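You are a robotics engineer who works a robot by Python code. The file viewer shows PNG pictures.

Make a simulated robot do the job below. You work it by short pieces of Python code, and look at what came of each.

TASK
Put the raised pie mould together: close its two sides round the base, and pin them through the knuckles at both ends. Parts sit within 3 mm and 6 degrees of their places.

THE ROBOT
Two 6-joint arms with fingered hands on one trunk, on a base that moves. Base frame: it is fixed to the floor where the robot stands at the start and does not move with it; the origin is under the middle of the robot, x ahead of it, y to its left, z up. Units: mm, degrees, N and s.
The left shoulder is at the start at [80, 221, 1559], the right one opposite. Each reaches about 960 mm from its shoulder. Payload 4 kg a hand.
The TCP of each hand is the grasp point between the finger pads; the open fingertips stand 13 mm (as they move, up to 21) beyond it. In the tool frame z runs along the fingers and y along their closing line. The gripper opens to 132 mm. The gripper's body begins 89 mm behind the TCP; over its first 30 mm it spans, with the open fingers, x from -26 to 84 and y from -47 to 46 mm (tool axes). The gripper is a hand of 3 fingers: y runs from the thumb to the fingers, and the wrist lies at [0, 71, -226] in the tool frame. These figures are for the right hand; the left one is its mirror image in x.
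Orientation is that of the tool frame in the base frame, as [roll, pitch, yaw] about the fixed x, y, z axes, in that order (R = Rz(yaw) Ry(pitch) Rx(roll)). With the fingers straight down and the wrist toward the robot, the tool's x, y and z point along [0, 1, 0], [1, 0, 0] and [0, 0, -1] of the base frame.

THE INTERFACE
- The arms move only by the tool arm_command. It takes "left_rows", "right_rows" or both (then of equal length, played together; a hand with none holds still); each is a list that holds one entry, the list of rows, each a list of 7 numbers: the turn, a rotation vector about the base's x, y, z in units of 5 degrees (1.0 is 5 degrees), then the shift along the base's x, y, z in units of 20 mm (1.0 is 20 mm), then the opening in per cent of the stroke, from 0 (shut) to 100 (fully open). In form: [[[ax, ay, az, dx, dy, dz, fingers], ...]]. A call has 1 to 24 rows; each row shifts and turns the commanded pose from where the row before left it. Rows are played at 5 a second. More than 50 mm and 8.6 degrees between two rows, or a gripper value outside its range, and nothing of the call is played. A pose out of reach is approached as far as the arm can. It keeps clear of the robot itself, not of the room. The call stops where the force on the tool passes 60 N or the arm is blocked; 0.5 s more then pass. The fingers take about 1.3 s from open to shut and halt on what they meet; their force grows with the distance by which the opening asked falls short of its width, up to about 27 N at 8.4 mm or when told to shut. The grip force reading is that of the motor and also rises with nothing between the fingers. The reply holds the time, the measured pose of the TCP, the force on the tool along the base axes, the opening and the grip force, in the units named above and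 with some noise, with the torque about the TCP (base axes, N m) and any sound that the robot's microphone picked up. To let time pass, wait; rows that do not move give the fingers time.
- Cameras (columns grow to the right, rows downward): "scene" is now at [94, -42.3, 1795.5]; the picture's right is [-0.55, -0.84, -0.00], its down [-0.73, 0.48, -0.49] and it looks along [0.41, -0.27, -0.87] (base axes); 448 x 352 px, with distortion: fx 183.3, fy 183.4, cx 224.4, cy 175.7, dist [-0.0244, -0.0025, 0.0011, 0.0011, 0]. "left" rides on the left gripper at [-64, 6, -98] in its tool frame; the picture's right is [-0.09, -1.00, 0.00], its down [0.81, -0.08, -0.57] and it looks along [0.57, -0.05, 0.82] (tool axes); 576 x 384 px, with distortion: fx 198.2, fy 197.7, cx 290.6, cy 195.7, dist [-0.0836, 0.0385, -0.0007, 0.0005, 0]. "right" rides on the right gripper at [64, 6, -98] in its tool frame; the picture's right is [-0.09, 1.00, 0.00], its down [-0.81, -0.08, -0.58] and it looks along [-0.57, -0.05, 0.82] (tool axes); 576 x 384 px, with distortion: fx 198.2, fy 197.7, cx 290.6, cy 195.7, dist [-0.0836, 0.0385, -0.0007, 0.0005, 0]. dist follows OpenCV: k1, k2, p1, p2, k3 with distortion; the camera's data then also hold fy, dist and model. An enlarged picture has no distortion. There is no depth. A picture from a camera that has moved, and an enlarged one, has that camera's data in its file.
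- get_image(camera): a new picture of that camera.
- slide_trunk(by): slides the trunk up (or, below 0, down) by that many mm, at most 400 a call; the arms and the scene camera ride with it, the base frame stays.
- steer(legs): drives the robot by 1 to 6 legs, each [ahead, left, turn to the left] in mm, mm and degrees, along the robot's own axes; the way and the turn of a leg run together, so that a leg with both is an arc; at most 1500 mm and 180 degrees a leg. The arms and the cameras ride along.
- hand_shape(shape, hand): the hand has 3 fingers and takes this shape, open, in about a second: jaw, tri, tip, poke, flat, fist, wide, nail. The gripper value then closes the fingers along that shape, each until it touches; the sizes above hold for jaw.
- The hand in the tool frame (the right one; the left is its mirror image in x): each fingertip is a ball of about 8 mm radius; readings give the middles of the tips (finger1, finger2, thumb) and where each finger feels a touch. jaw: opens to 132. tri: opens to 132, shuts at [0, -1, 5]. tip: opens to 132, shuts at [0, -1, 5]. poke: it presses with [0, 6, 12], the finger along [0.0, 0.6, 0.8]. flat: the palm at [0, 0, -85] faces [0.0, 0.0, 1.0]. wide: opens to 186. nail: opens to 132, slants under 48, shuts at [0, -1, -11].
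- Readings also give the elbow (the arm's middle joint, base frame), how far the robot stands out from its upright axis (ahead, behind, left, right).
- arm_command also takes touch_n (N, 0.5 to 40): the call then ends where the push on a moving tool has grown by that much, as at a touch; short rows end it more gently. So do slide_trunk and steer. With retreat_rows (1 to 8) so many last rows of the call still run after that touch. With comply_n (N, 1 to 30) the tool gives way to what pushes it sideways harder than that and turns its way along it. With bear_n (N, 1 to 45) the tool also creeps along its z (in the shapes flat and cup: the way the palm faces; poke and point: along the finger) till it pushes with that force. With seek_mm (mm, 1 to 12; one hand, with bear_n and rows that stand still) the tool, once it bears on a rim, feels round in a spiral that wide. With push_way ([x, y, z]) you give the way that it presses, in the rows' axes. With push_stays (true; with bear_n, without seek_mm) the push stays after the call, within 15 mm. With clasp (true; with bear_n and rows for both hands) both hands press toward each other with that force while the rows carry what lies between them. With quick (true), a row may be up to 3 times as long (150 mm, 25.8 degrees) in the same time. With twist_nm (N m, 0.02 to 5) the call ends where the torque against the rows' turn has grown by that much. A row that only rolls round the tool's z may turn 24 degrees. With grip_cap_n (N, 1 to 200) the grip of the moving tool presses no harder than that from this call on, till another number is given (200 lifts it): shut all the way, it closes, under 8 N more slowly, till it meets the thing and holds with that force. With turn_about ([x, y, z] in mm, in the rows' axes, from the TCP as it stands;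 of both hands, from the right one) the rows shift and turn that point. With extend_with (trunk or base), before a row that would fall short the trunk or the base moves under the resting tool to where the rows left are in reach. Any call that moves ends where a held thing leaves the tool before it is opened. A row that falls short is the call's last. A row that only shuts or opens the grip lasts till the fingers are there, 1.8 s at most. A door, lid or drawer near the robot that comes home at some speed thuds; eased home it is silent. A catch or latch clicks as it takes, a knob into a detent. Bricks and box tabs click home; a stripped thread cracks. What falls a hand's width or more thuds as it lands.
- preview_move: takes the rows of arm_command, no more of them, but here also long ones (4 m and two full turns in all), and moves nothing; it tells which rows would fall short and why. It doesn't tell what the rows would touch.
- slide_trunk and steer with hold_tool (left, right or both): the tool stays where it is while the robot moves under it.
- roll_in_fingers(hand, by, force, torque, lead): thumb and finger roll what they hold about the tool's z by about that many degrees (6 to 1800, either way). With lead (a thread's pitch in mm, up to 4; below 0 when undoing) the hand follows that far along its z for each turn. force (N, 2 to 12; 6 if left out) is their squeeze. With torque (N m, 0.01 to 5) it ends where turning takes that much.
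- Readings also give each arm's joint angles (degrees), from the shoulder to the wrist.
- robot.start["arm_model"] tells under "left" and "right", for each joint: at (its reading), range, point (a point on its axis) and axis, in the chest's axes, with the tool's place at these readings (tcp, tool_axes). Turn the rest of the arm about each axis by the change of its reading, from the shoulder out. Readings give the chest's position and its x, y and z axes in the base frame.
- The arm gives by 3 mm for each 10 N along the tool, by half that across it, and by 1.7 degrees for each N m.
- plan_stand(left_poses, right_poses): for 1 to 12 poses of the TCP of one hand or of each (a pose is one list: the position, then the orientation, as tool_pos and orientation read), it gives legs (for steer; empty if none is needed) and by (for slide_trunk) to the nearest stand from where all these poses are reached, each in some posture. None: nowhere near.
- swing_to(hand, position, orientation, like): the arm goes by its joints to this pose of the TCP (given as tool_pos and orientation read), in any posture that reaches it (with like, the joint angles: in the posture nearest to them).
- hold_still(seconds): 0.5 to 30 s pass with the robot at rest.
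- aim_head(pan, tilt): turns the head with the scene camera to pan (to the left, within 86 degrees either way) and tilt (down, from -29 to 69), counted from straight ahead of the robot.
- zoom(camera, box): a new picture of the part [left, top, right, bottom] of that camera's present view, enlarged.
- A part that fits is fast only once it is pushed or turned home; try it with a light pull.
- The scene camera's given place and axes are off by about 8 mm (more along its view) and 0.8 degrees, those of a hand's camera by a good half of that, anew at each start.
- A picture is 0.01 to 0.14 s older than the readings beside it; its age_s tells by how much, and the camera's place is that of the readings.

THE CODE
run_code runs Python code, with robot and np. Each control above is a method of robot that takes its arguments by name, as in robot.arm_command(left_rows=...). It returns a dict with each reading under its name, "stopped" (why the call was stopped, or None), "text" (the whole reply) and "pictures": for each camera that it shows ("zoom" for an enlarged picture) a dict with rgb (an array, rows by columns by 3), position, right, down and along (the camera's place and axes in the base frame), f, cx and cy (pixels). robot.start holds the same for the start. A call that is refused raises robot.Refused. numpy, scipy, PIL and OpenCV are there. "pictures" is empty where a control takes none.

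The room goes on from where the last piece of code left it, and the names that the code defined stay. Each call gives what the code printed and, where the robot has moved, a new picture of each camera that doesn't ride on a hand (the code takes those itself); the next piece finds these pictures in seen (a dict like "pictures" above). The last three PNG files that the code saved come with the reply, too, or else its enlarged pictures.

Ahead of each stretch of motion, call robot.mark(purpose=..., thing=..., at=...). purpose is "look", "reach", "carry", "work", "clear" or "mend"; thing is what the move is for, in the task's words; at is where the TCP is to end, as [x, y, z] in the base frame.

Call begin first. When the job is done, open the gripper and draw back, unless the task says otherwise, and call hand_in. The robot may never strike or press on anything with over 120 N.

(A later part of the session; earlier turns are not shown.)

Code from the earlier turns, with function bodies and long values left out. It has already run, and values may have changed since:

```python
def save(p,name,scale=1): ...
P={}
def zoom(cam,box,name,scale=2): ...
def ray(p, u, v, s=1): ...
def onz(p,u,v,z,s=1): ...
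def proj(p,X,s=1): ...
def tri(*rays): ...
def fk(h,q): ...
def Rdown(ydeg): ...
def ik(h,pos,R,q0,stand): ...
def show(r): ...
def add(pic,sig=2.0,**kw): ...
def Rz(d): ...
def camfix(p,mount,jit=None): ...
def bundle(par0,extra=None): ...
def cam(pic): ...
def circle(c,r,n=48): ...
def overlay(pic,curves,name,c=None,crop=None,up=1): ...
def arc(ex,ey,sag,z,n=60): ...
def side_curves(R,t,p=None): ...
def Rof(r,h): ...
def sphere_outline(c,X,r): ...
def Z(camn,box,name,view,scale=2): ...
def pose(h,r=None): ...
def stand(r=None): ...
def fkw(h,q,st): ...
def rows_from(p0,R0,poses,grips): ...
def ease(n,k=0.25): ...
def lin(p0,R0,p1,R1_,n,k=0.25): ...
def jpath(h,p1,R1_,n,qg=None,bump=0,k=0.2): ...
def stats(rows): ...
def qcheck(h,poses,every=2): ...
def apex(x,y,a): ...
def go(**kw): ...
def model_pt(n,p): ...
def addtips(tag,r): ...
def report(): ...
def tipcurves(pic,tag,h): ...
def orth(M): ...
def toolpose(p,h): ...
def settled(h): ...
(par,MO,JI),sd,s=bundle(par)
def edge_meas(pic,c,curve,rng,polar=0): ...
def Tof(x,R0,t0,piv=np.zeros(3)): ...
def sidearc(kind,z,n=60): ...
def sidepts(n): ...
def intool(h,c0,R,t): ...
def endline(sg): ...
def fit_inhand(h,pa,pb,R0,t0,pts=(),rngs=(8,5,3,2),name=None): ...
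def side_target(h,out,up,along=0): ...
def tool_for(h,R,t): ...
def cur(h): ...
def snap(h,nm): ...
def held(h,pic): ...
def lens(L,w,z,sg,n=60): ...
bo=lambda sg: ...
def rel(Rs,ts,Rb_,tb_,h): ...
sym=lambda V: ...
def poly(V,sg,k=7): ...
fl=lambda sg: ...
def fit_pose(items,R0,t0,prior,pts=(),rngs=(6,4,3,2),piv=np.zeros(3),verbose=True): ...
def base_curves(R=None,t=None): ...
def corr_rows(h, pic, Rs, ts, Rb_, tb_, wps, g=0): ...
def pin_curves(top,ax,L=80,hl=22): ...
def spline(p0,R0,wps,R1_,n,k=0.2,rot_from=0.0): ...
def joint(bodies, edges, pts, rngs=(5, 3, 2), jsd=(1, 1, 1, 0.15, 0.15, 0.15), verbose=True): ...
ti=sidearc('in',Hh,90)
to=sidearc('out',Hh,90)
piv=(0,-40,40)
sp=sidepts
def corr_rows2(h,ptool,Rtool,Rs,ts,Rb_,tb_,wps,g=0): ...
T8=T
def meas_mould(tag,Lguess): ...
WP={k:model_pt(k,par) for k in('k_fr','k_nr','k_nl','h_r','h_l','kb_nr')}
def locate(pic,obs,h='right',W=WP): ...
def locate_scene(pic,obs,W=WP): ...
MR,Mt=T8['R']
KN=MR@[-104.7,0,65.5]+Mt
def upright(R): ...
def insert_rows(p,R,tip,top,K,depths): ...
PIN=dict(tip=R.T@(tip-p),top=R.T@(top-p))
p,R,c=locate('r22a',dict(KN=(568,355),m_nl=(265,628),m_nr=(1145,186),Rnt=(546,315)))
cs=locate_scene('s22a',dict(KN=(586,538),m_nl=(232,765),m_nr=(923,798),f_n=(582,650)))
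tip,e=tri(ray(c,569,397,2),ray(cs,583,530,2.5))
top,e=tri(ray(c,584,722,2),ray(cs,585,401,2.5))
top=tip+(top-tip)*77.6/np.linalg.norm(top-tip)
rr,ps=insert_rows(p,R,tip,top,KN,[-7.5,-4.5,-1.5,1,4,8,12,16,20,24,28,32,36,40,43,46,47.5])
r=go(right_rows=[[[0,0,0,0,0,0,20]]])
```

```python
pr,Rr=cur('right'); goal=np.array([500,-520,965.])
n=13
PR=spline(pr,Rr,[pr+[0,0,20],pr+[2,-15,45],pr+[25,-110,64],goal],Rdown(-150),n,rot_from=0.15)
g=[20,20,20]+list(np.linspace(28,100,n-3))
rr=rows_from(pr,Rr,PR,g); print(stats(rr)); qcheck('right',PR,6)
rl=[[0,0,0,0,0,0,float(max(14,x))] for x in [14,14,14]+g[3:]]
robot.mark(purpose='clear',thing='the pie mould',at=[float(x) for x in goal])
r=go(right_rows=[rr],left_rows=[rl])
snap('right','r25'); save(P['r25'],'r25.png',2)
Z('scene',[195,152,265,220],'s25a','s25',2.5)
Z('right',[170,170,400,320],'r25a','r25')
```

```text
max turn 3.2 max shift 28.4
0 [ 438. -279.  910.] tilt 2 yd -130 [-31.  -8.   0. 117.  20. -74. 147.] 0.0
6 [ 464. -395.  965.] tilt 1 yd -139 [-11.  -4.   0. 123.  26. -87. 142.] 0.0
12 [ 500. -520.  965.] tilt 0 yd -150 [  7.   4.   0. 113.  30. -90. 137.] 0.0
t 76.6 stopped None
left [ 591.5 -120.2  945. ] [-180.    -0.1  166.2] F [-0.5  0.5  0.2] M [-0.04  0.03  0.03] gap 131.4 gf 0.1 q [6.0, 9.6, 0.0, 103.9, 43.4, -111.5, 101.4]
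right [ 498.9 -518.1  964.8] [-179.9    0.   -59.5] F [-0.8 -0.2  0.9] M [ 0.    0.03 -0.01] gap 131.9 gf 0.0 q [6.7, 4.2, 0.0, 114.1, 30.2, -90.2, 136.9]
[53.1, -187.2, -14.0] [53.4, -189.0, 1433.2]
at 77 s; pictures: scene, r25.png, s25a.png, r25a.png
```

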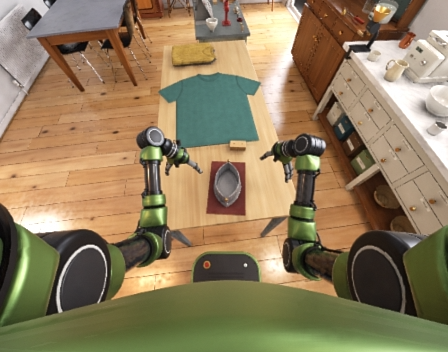

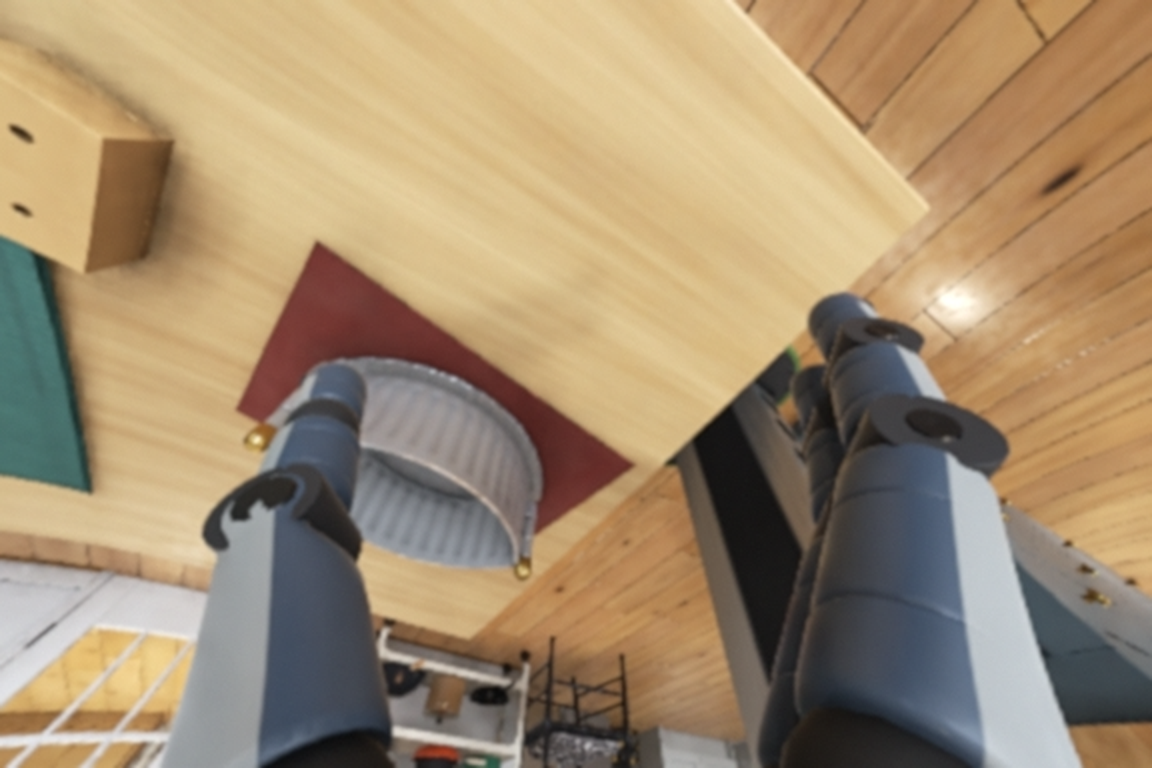

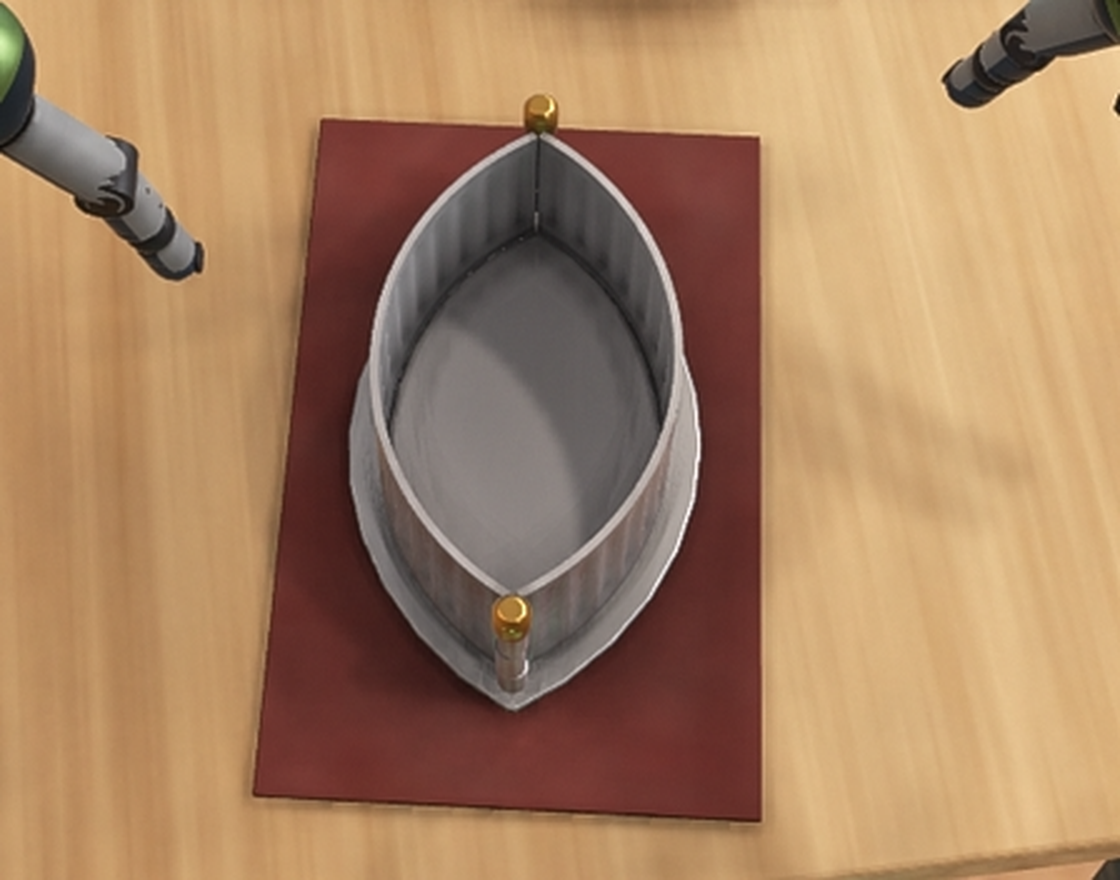

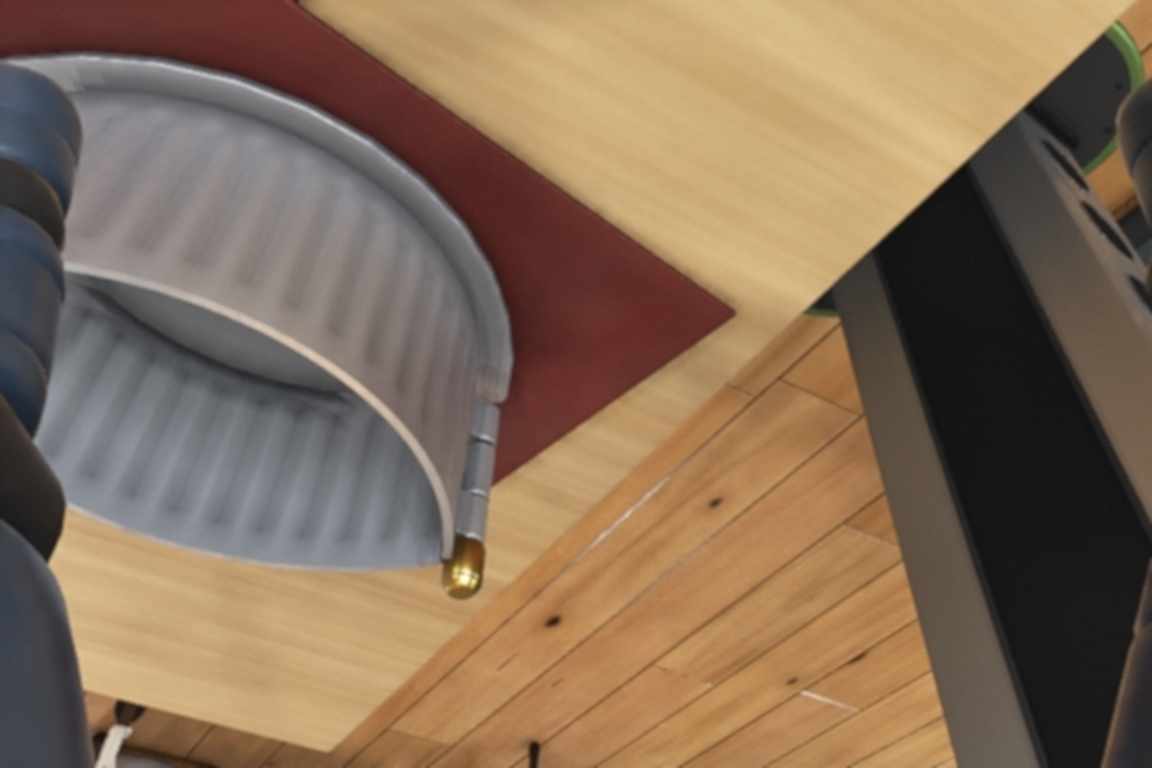

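```python
Z('right',[235,245,295,295],'r25b','r25'); Z('right',[105,185,175,240],'r25c','r25')
bodies=dict(B=(*T8['B'],[1,1,.3,.02,.02,.5],(0,0,0)),R=(*T8['R'],[2,2,1,.5,.5,1],piv),L=(T8['R'][0]@Rz(180),T8['R'][1],[2,2,1,.5,.5,1],piv))
edges=[('s25a','R',[ti[4:86],to[4:86]]),('s25a','L',[ti[4:86],to[4:86]]),('s25a','B',[fl(1)[2:44],fl(-1)[1:44]]),('r25a','R',[ti[8:62],to[8:62]]),('r25a','L',[to[40:84]]),('r25a','B',[fl(1)[8:66]])]
T,C=joint(bodies,edges,[],rngs=(4,3,2))
_=rel(*T['R'],*T['B'],'right'); _=rel(*T['L'],*T['B'],'left')
cs_=[]
for sg in(1,-1):
    K=T['R'][0]@[sg*104.7,0,65.5+18]+T['R'][1]; cs_+=pin_curves(K,[0,0,-1],77)[:6]
jit=np.r_[C['r25a']['position']-camfix(P['r25a'],MO['right'])['position'],0,0,0]
for k in('r25b','r25c'):
    cc=dict(P[k]); cc.update({a:C['r25a'][a] for a in('position','right','down','along')}); overlay(k,cs_,'o_%s.png'%k,c=cc)
overlay('s25a',cs_+side_curves(*T['R'])[:2]+side_curves(*T['L'])[:2],'o3.png',c=C['s25a'])
```

```text
{'B': [-0.1, -1.57, -0.26, 0.0, -0.0, -0.07], 'R': [-0.69, -1.28, 1.86, -0.01, 0.37, 0.14], 'L': [-0.83, -0.85, 1.77, 0.19, -0.1, -0.22], 'r25': [0.15, 2.22, -0.44, 0.14, -0.12, 0.0], 's25': [0.33, -0.13, -0.33, -0.1, 0.04, -0.01]}
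pts res [] med 0.11
right side centre in base frame [-0.79  0.02  3.63] rot [-0.15  0.41  0.08]
left side centre in base frame [-0.83  0.62  3.46] rot [ 0.18  0.01 -0.27]
at 77 s; pictures: o_r25b.png, o_r25c.png, o3.png
```

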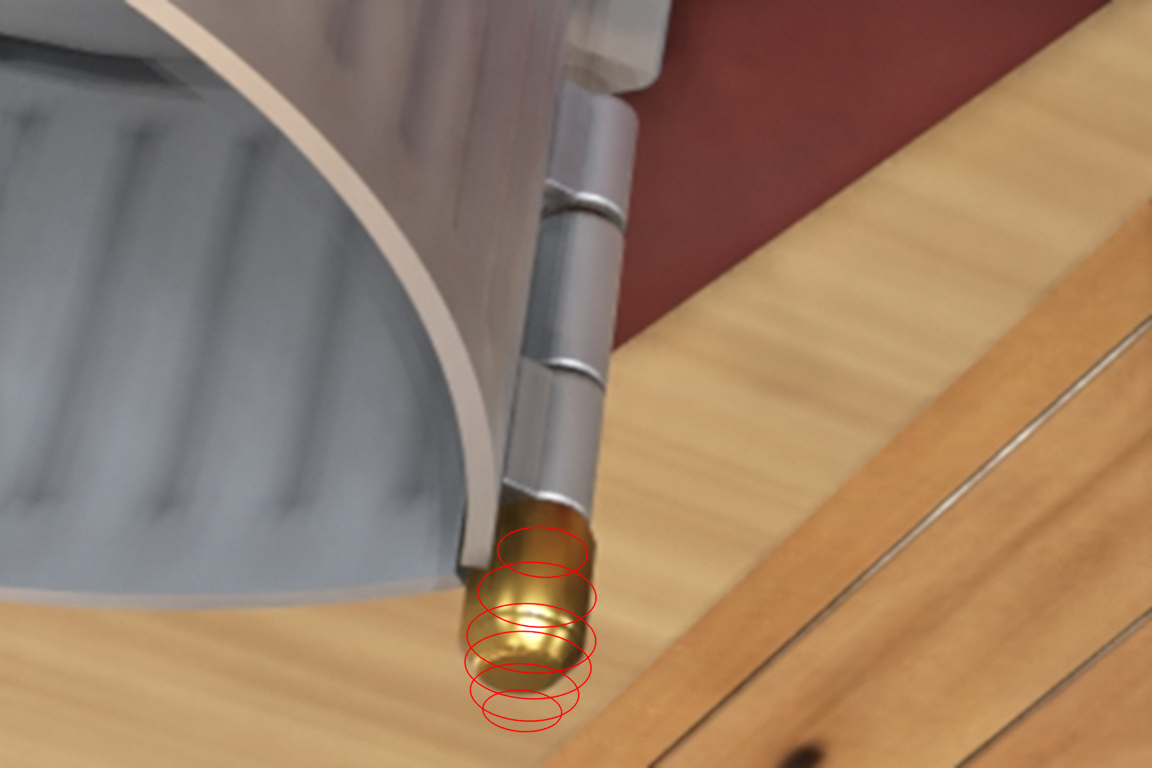

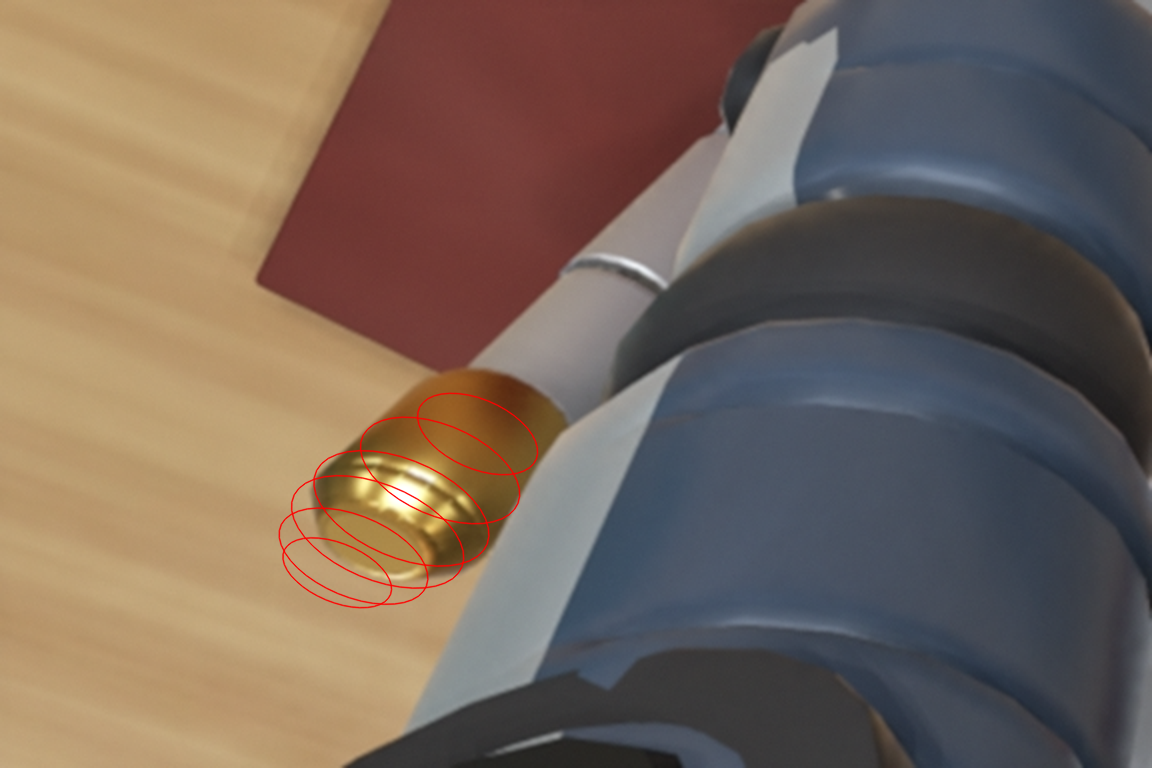

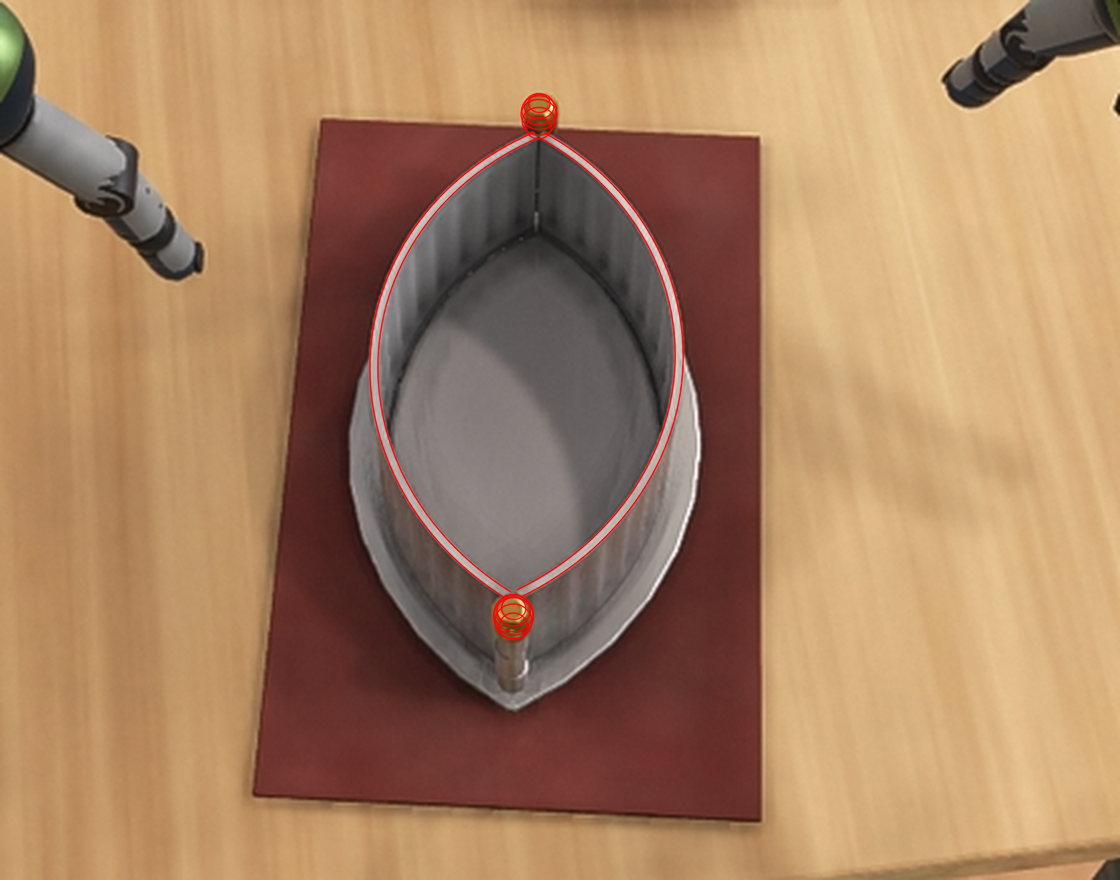

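```python
bodies['W']=(np.eye(3),np.zeros(3),[.2,.2,.2,.001,.001,.001],(0,0,0))
pts=[('r25a','W',WP['m_nr'],(735,313),2),('r25c','W',WP['m_fl'],(257,282),3),('r25','W',WP['m_fr'],(318,241),1.5),('r25','W',WP['k_nl'],(85,272),2),('r25','W',WP['k_nr'],(104,139),2),
('r25b','R',sp('nt'),(476,567),3),
('s25a','W',WP['m_fl'],(320,119),1.5),('s25a','W',WP['m_fr'],(759,137),1.5),('s25a','W',WP['m_nl'],(253,794),1.5),('s25a','W',WP['m_nr'],(762,820),1.5)]
edges=[('s25a','R',[ti[4:86],to[4:86]]),('s25a','L',[ti[4:86],to[4:86]]),('s25a','B',[fl(1)[2:44],fl(-1)[1:44]]),('r25a','R',[ti[8:62],to[8:62]]),('r25b','R',[ti[2:30],to[2:30]]),('r25b','L',[to[62:86],ti[62:86]]),('r25a','B',[fl(1)[8:66]])]
T,C=joint(bodies,edges,pts,rngs=(2.5,2,2))
_=rel(*T['R'],*T['B'],'right'); _=rel(*T['L'],*T['B'],'left')
for nm,sg,a,b in(('near',-1,('r25b',(519,673)),(512,606)),('far',1,('r25c',(375,543)),(541,105))):
    X,e=tri(ray(C[a[0]],*a[1],2),ray(C['s25a'],*b,2.5)); print(nm,'head top from knuckle top',T['R'][0].T@(X-T['R'][1])-[sg*104.7,0,65.5],e)
overlay('r25b',side_curves(*T['R'])+side_curves(*T['L']),'o1.png',c=C['r25b']); overlay('r25a',side_curves(*T['R'])+base_curves(*T['B']),'o2.png',c=C['r25a'])
```

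```text
{'B': [-0.03, -0.32, -0.14, 0.0, 0.0, -0.17], 'R': [0.29, -0.35, 0.2, 0.26, 0.11, 0.25], 'L': [-0.36, 0.01, 0.13, -0.1, -0.05, -0.15], 'W': [-0.03, -0.05, 0.01, 0.0, -0.0, -0.0], 'r25': [0.52, 1.76, 1.44, 0.19, -0.19, 0.02], 's25': [0.29, -0.08, -0.58, 0.0, 0.02, -0.07]}
pts res [ 0.3 -0.4 -0.2 -0.6 -0.5  0.2 -0.1  1.1 -0.1  0.1 -0.6 -0.  -0.  -0.   0.1 -0.   0.1  0.8 -1.  -0.1] med 0.1
right side centre in base frame [0.22 0.21 2.08] rot [0.18 0.24 0.3 ]
left side centre in base frame [-0.26  0.16  1.91] rot [-0.11 -0.02 -0.1 ]
near head top from knuckle top [ 0.44  0.67 17.21] [0.3420508181559109, 0.3420508181557565]
far head top from knuckle top [-0.43 -1.08 17.11] [0.1670342359355942, 0.1670342359356117]
at 77 s; pictures: o1.png, o2.png
```

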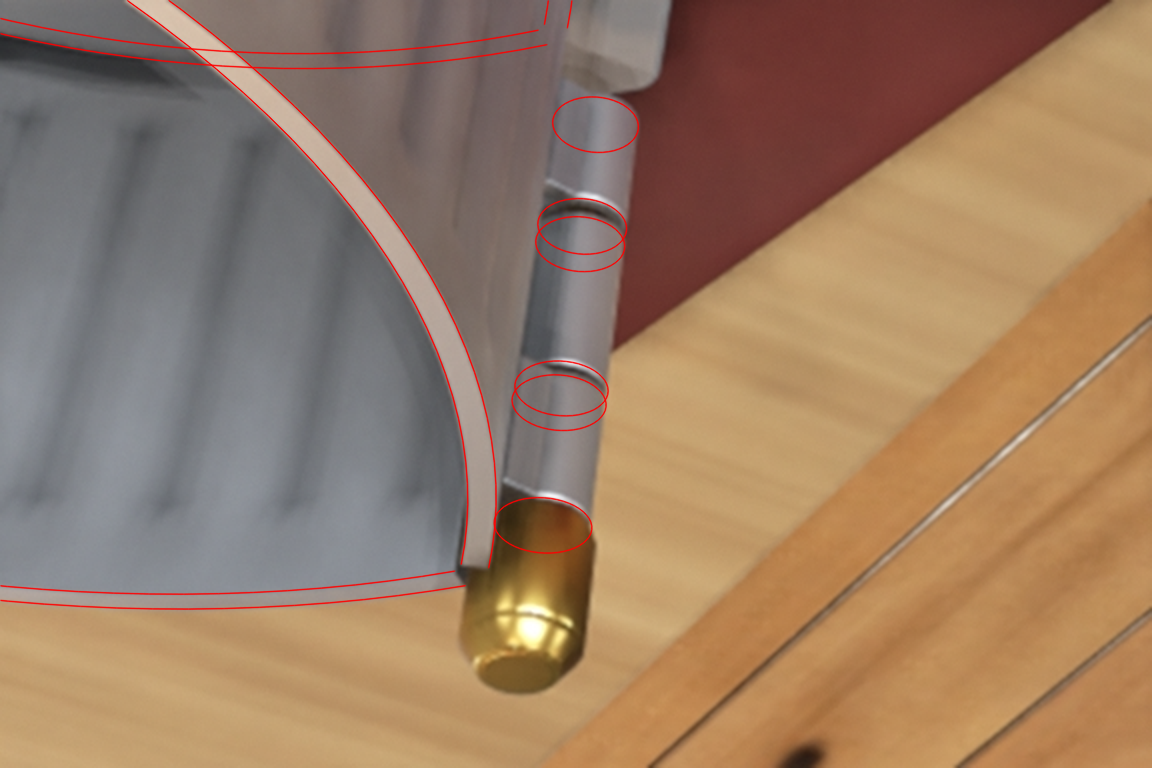

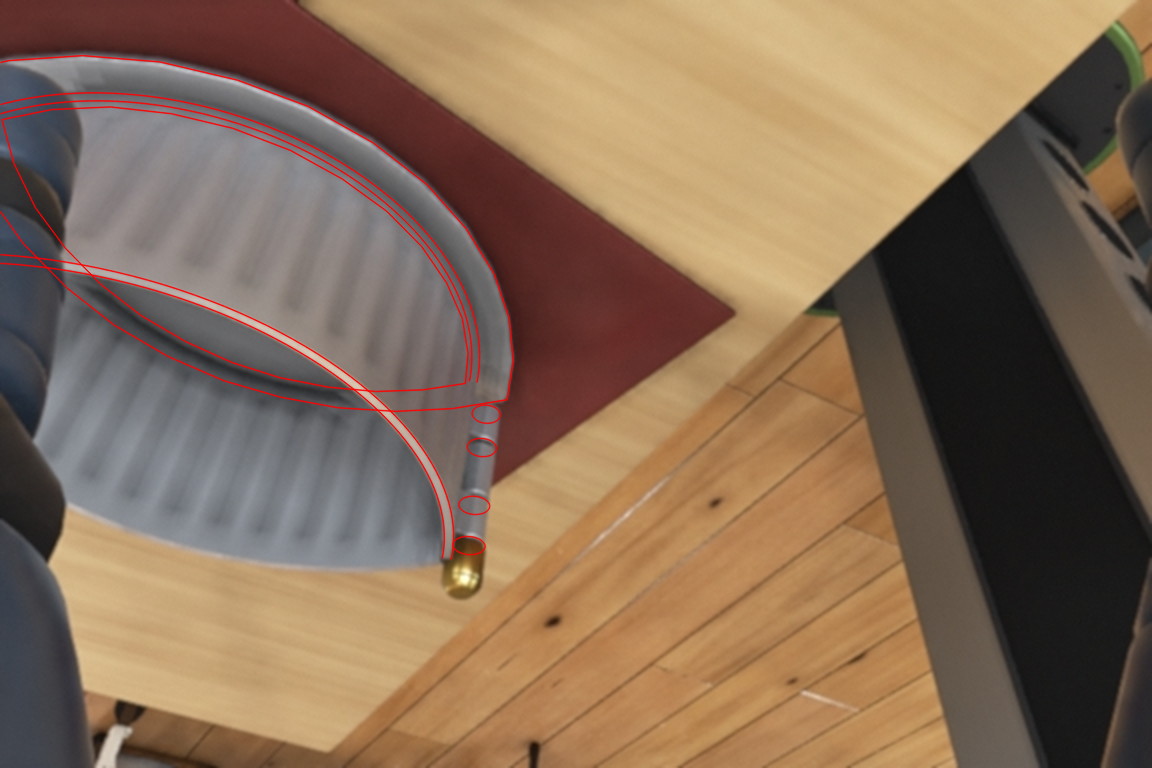

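Request:
hand_in()

```text
Handed in.
```

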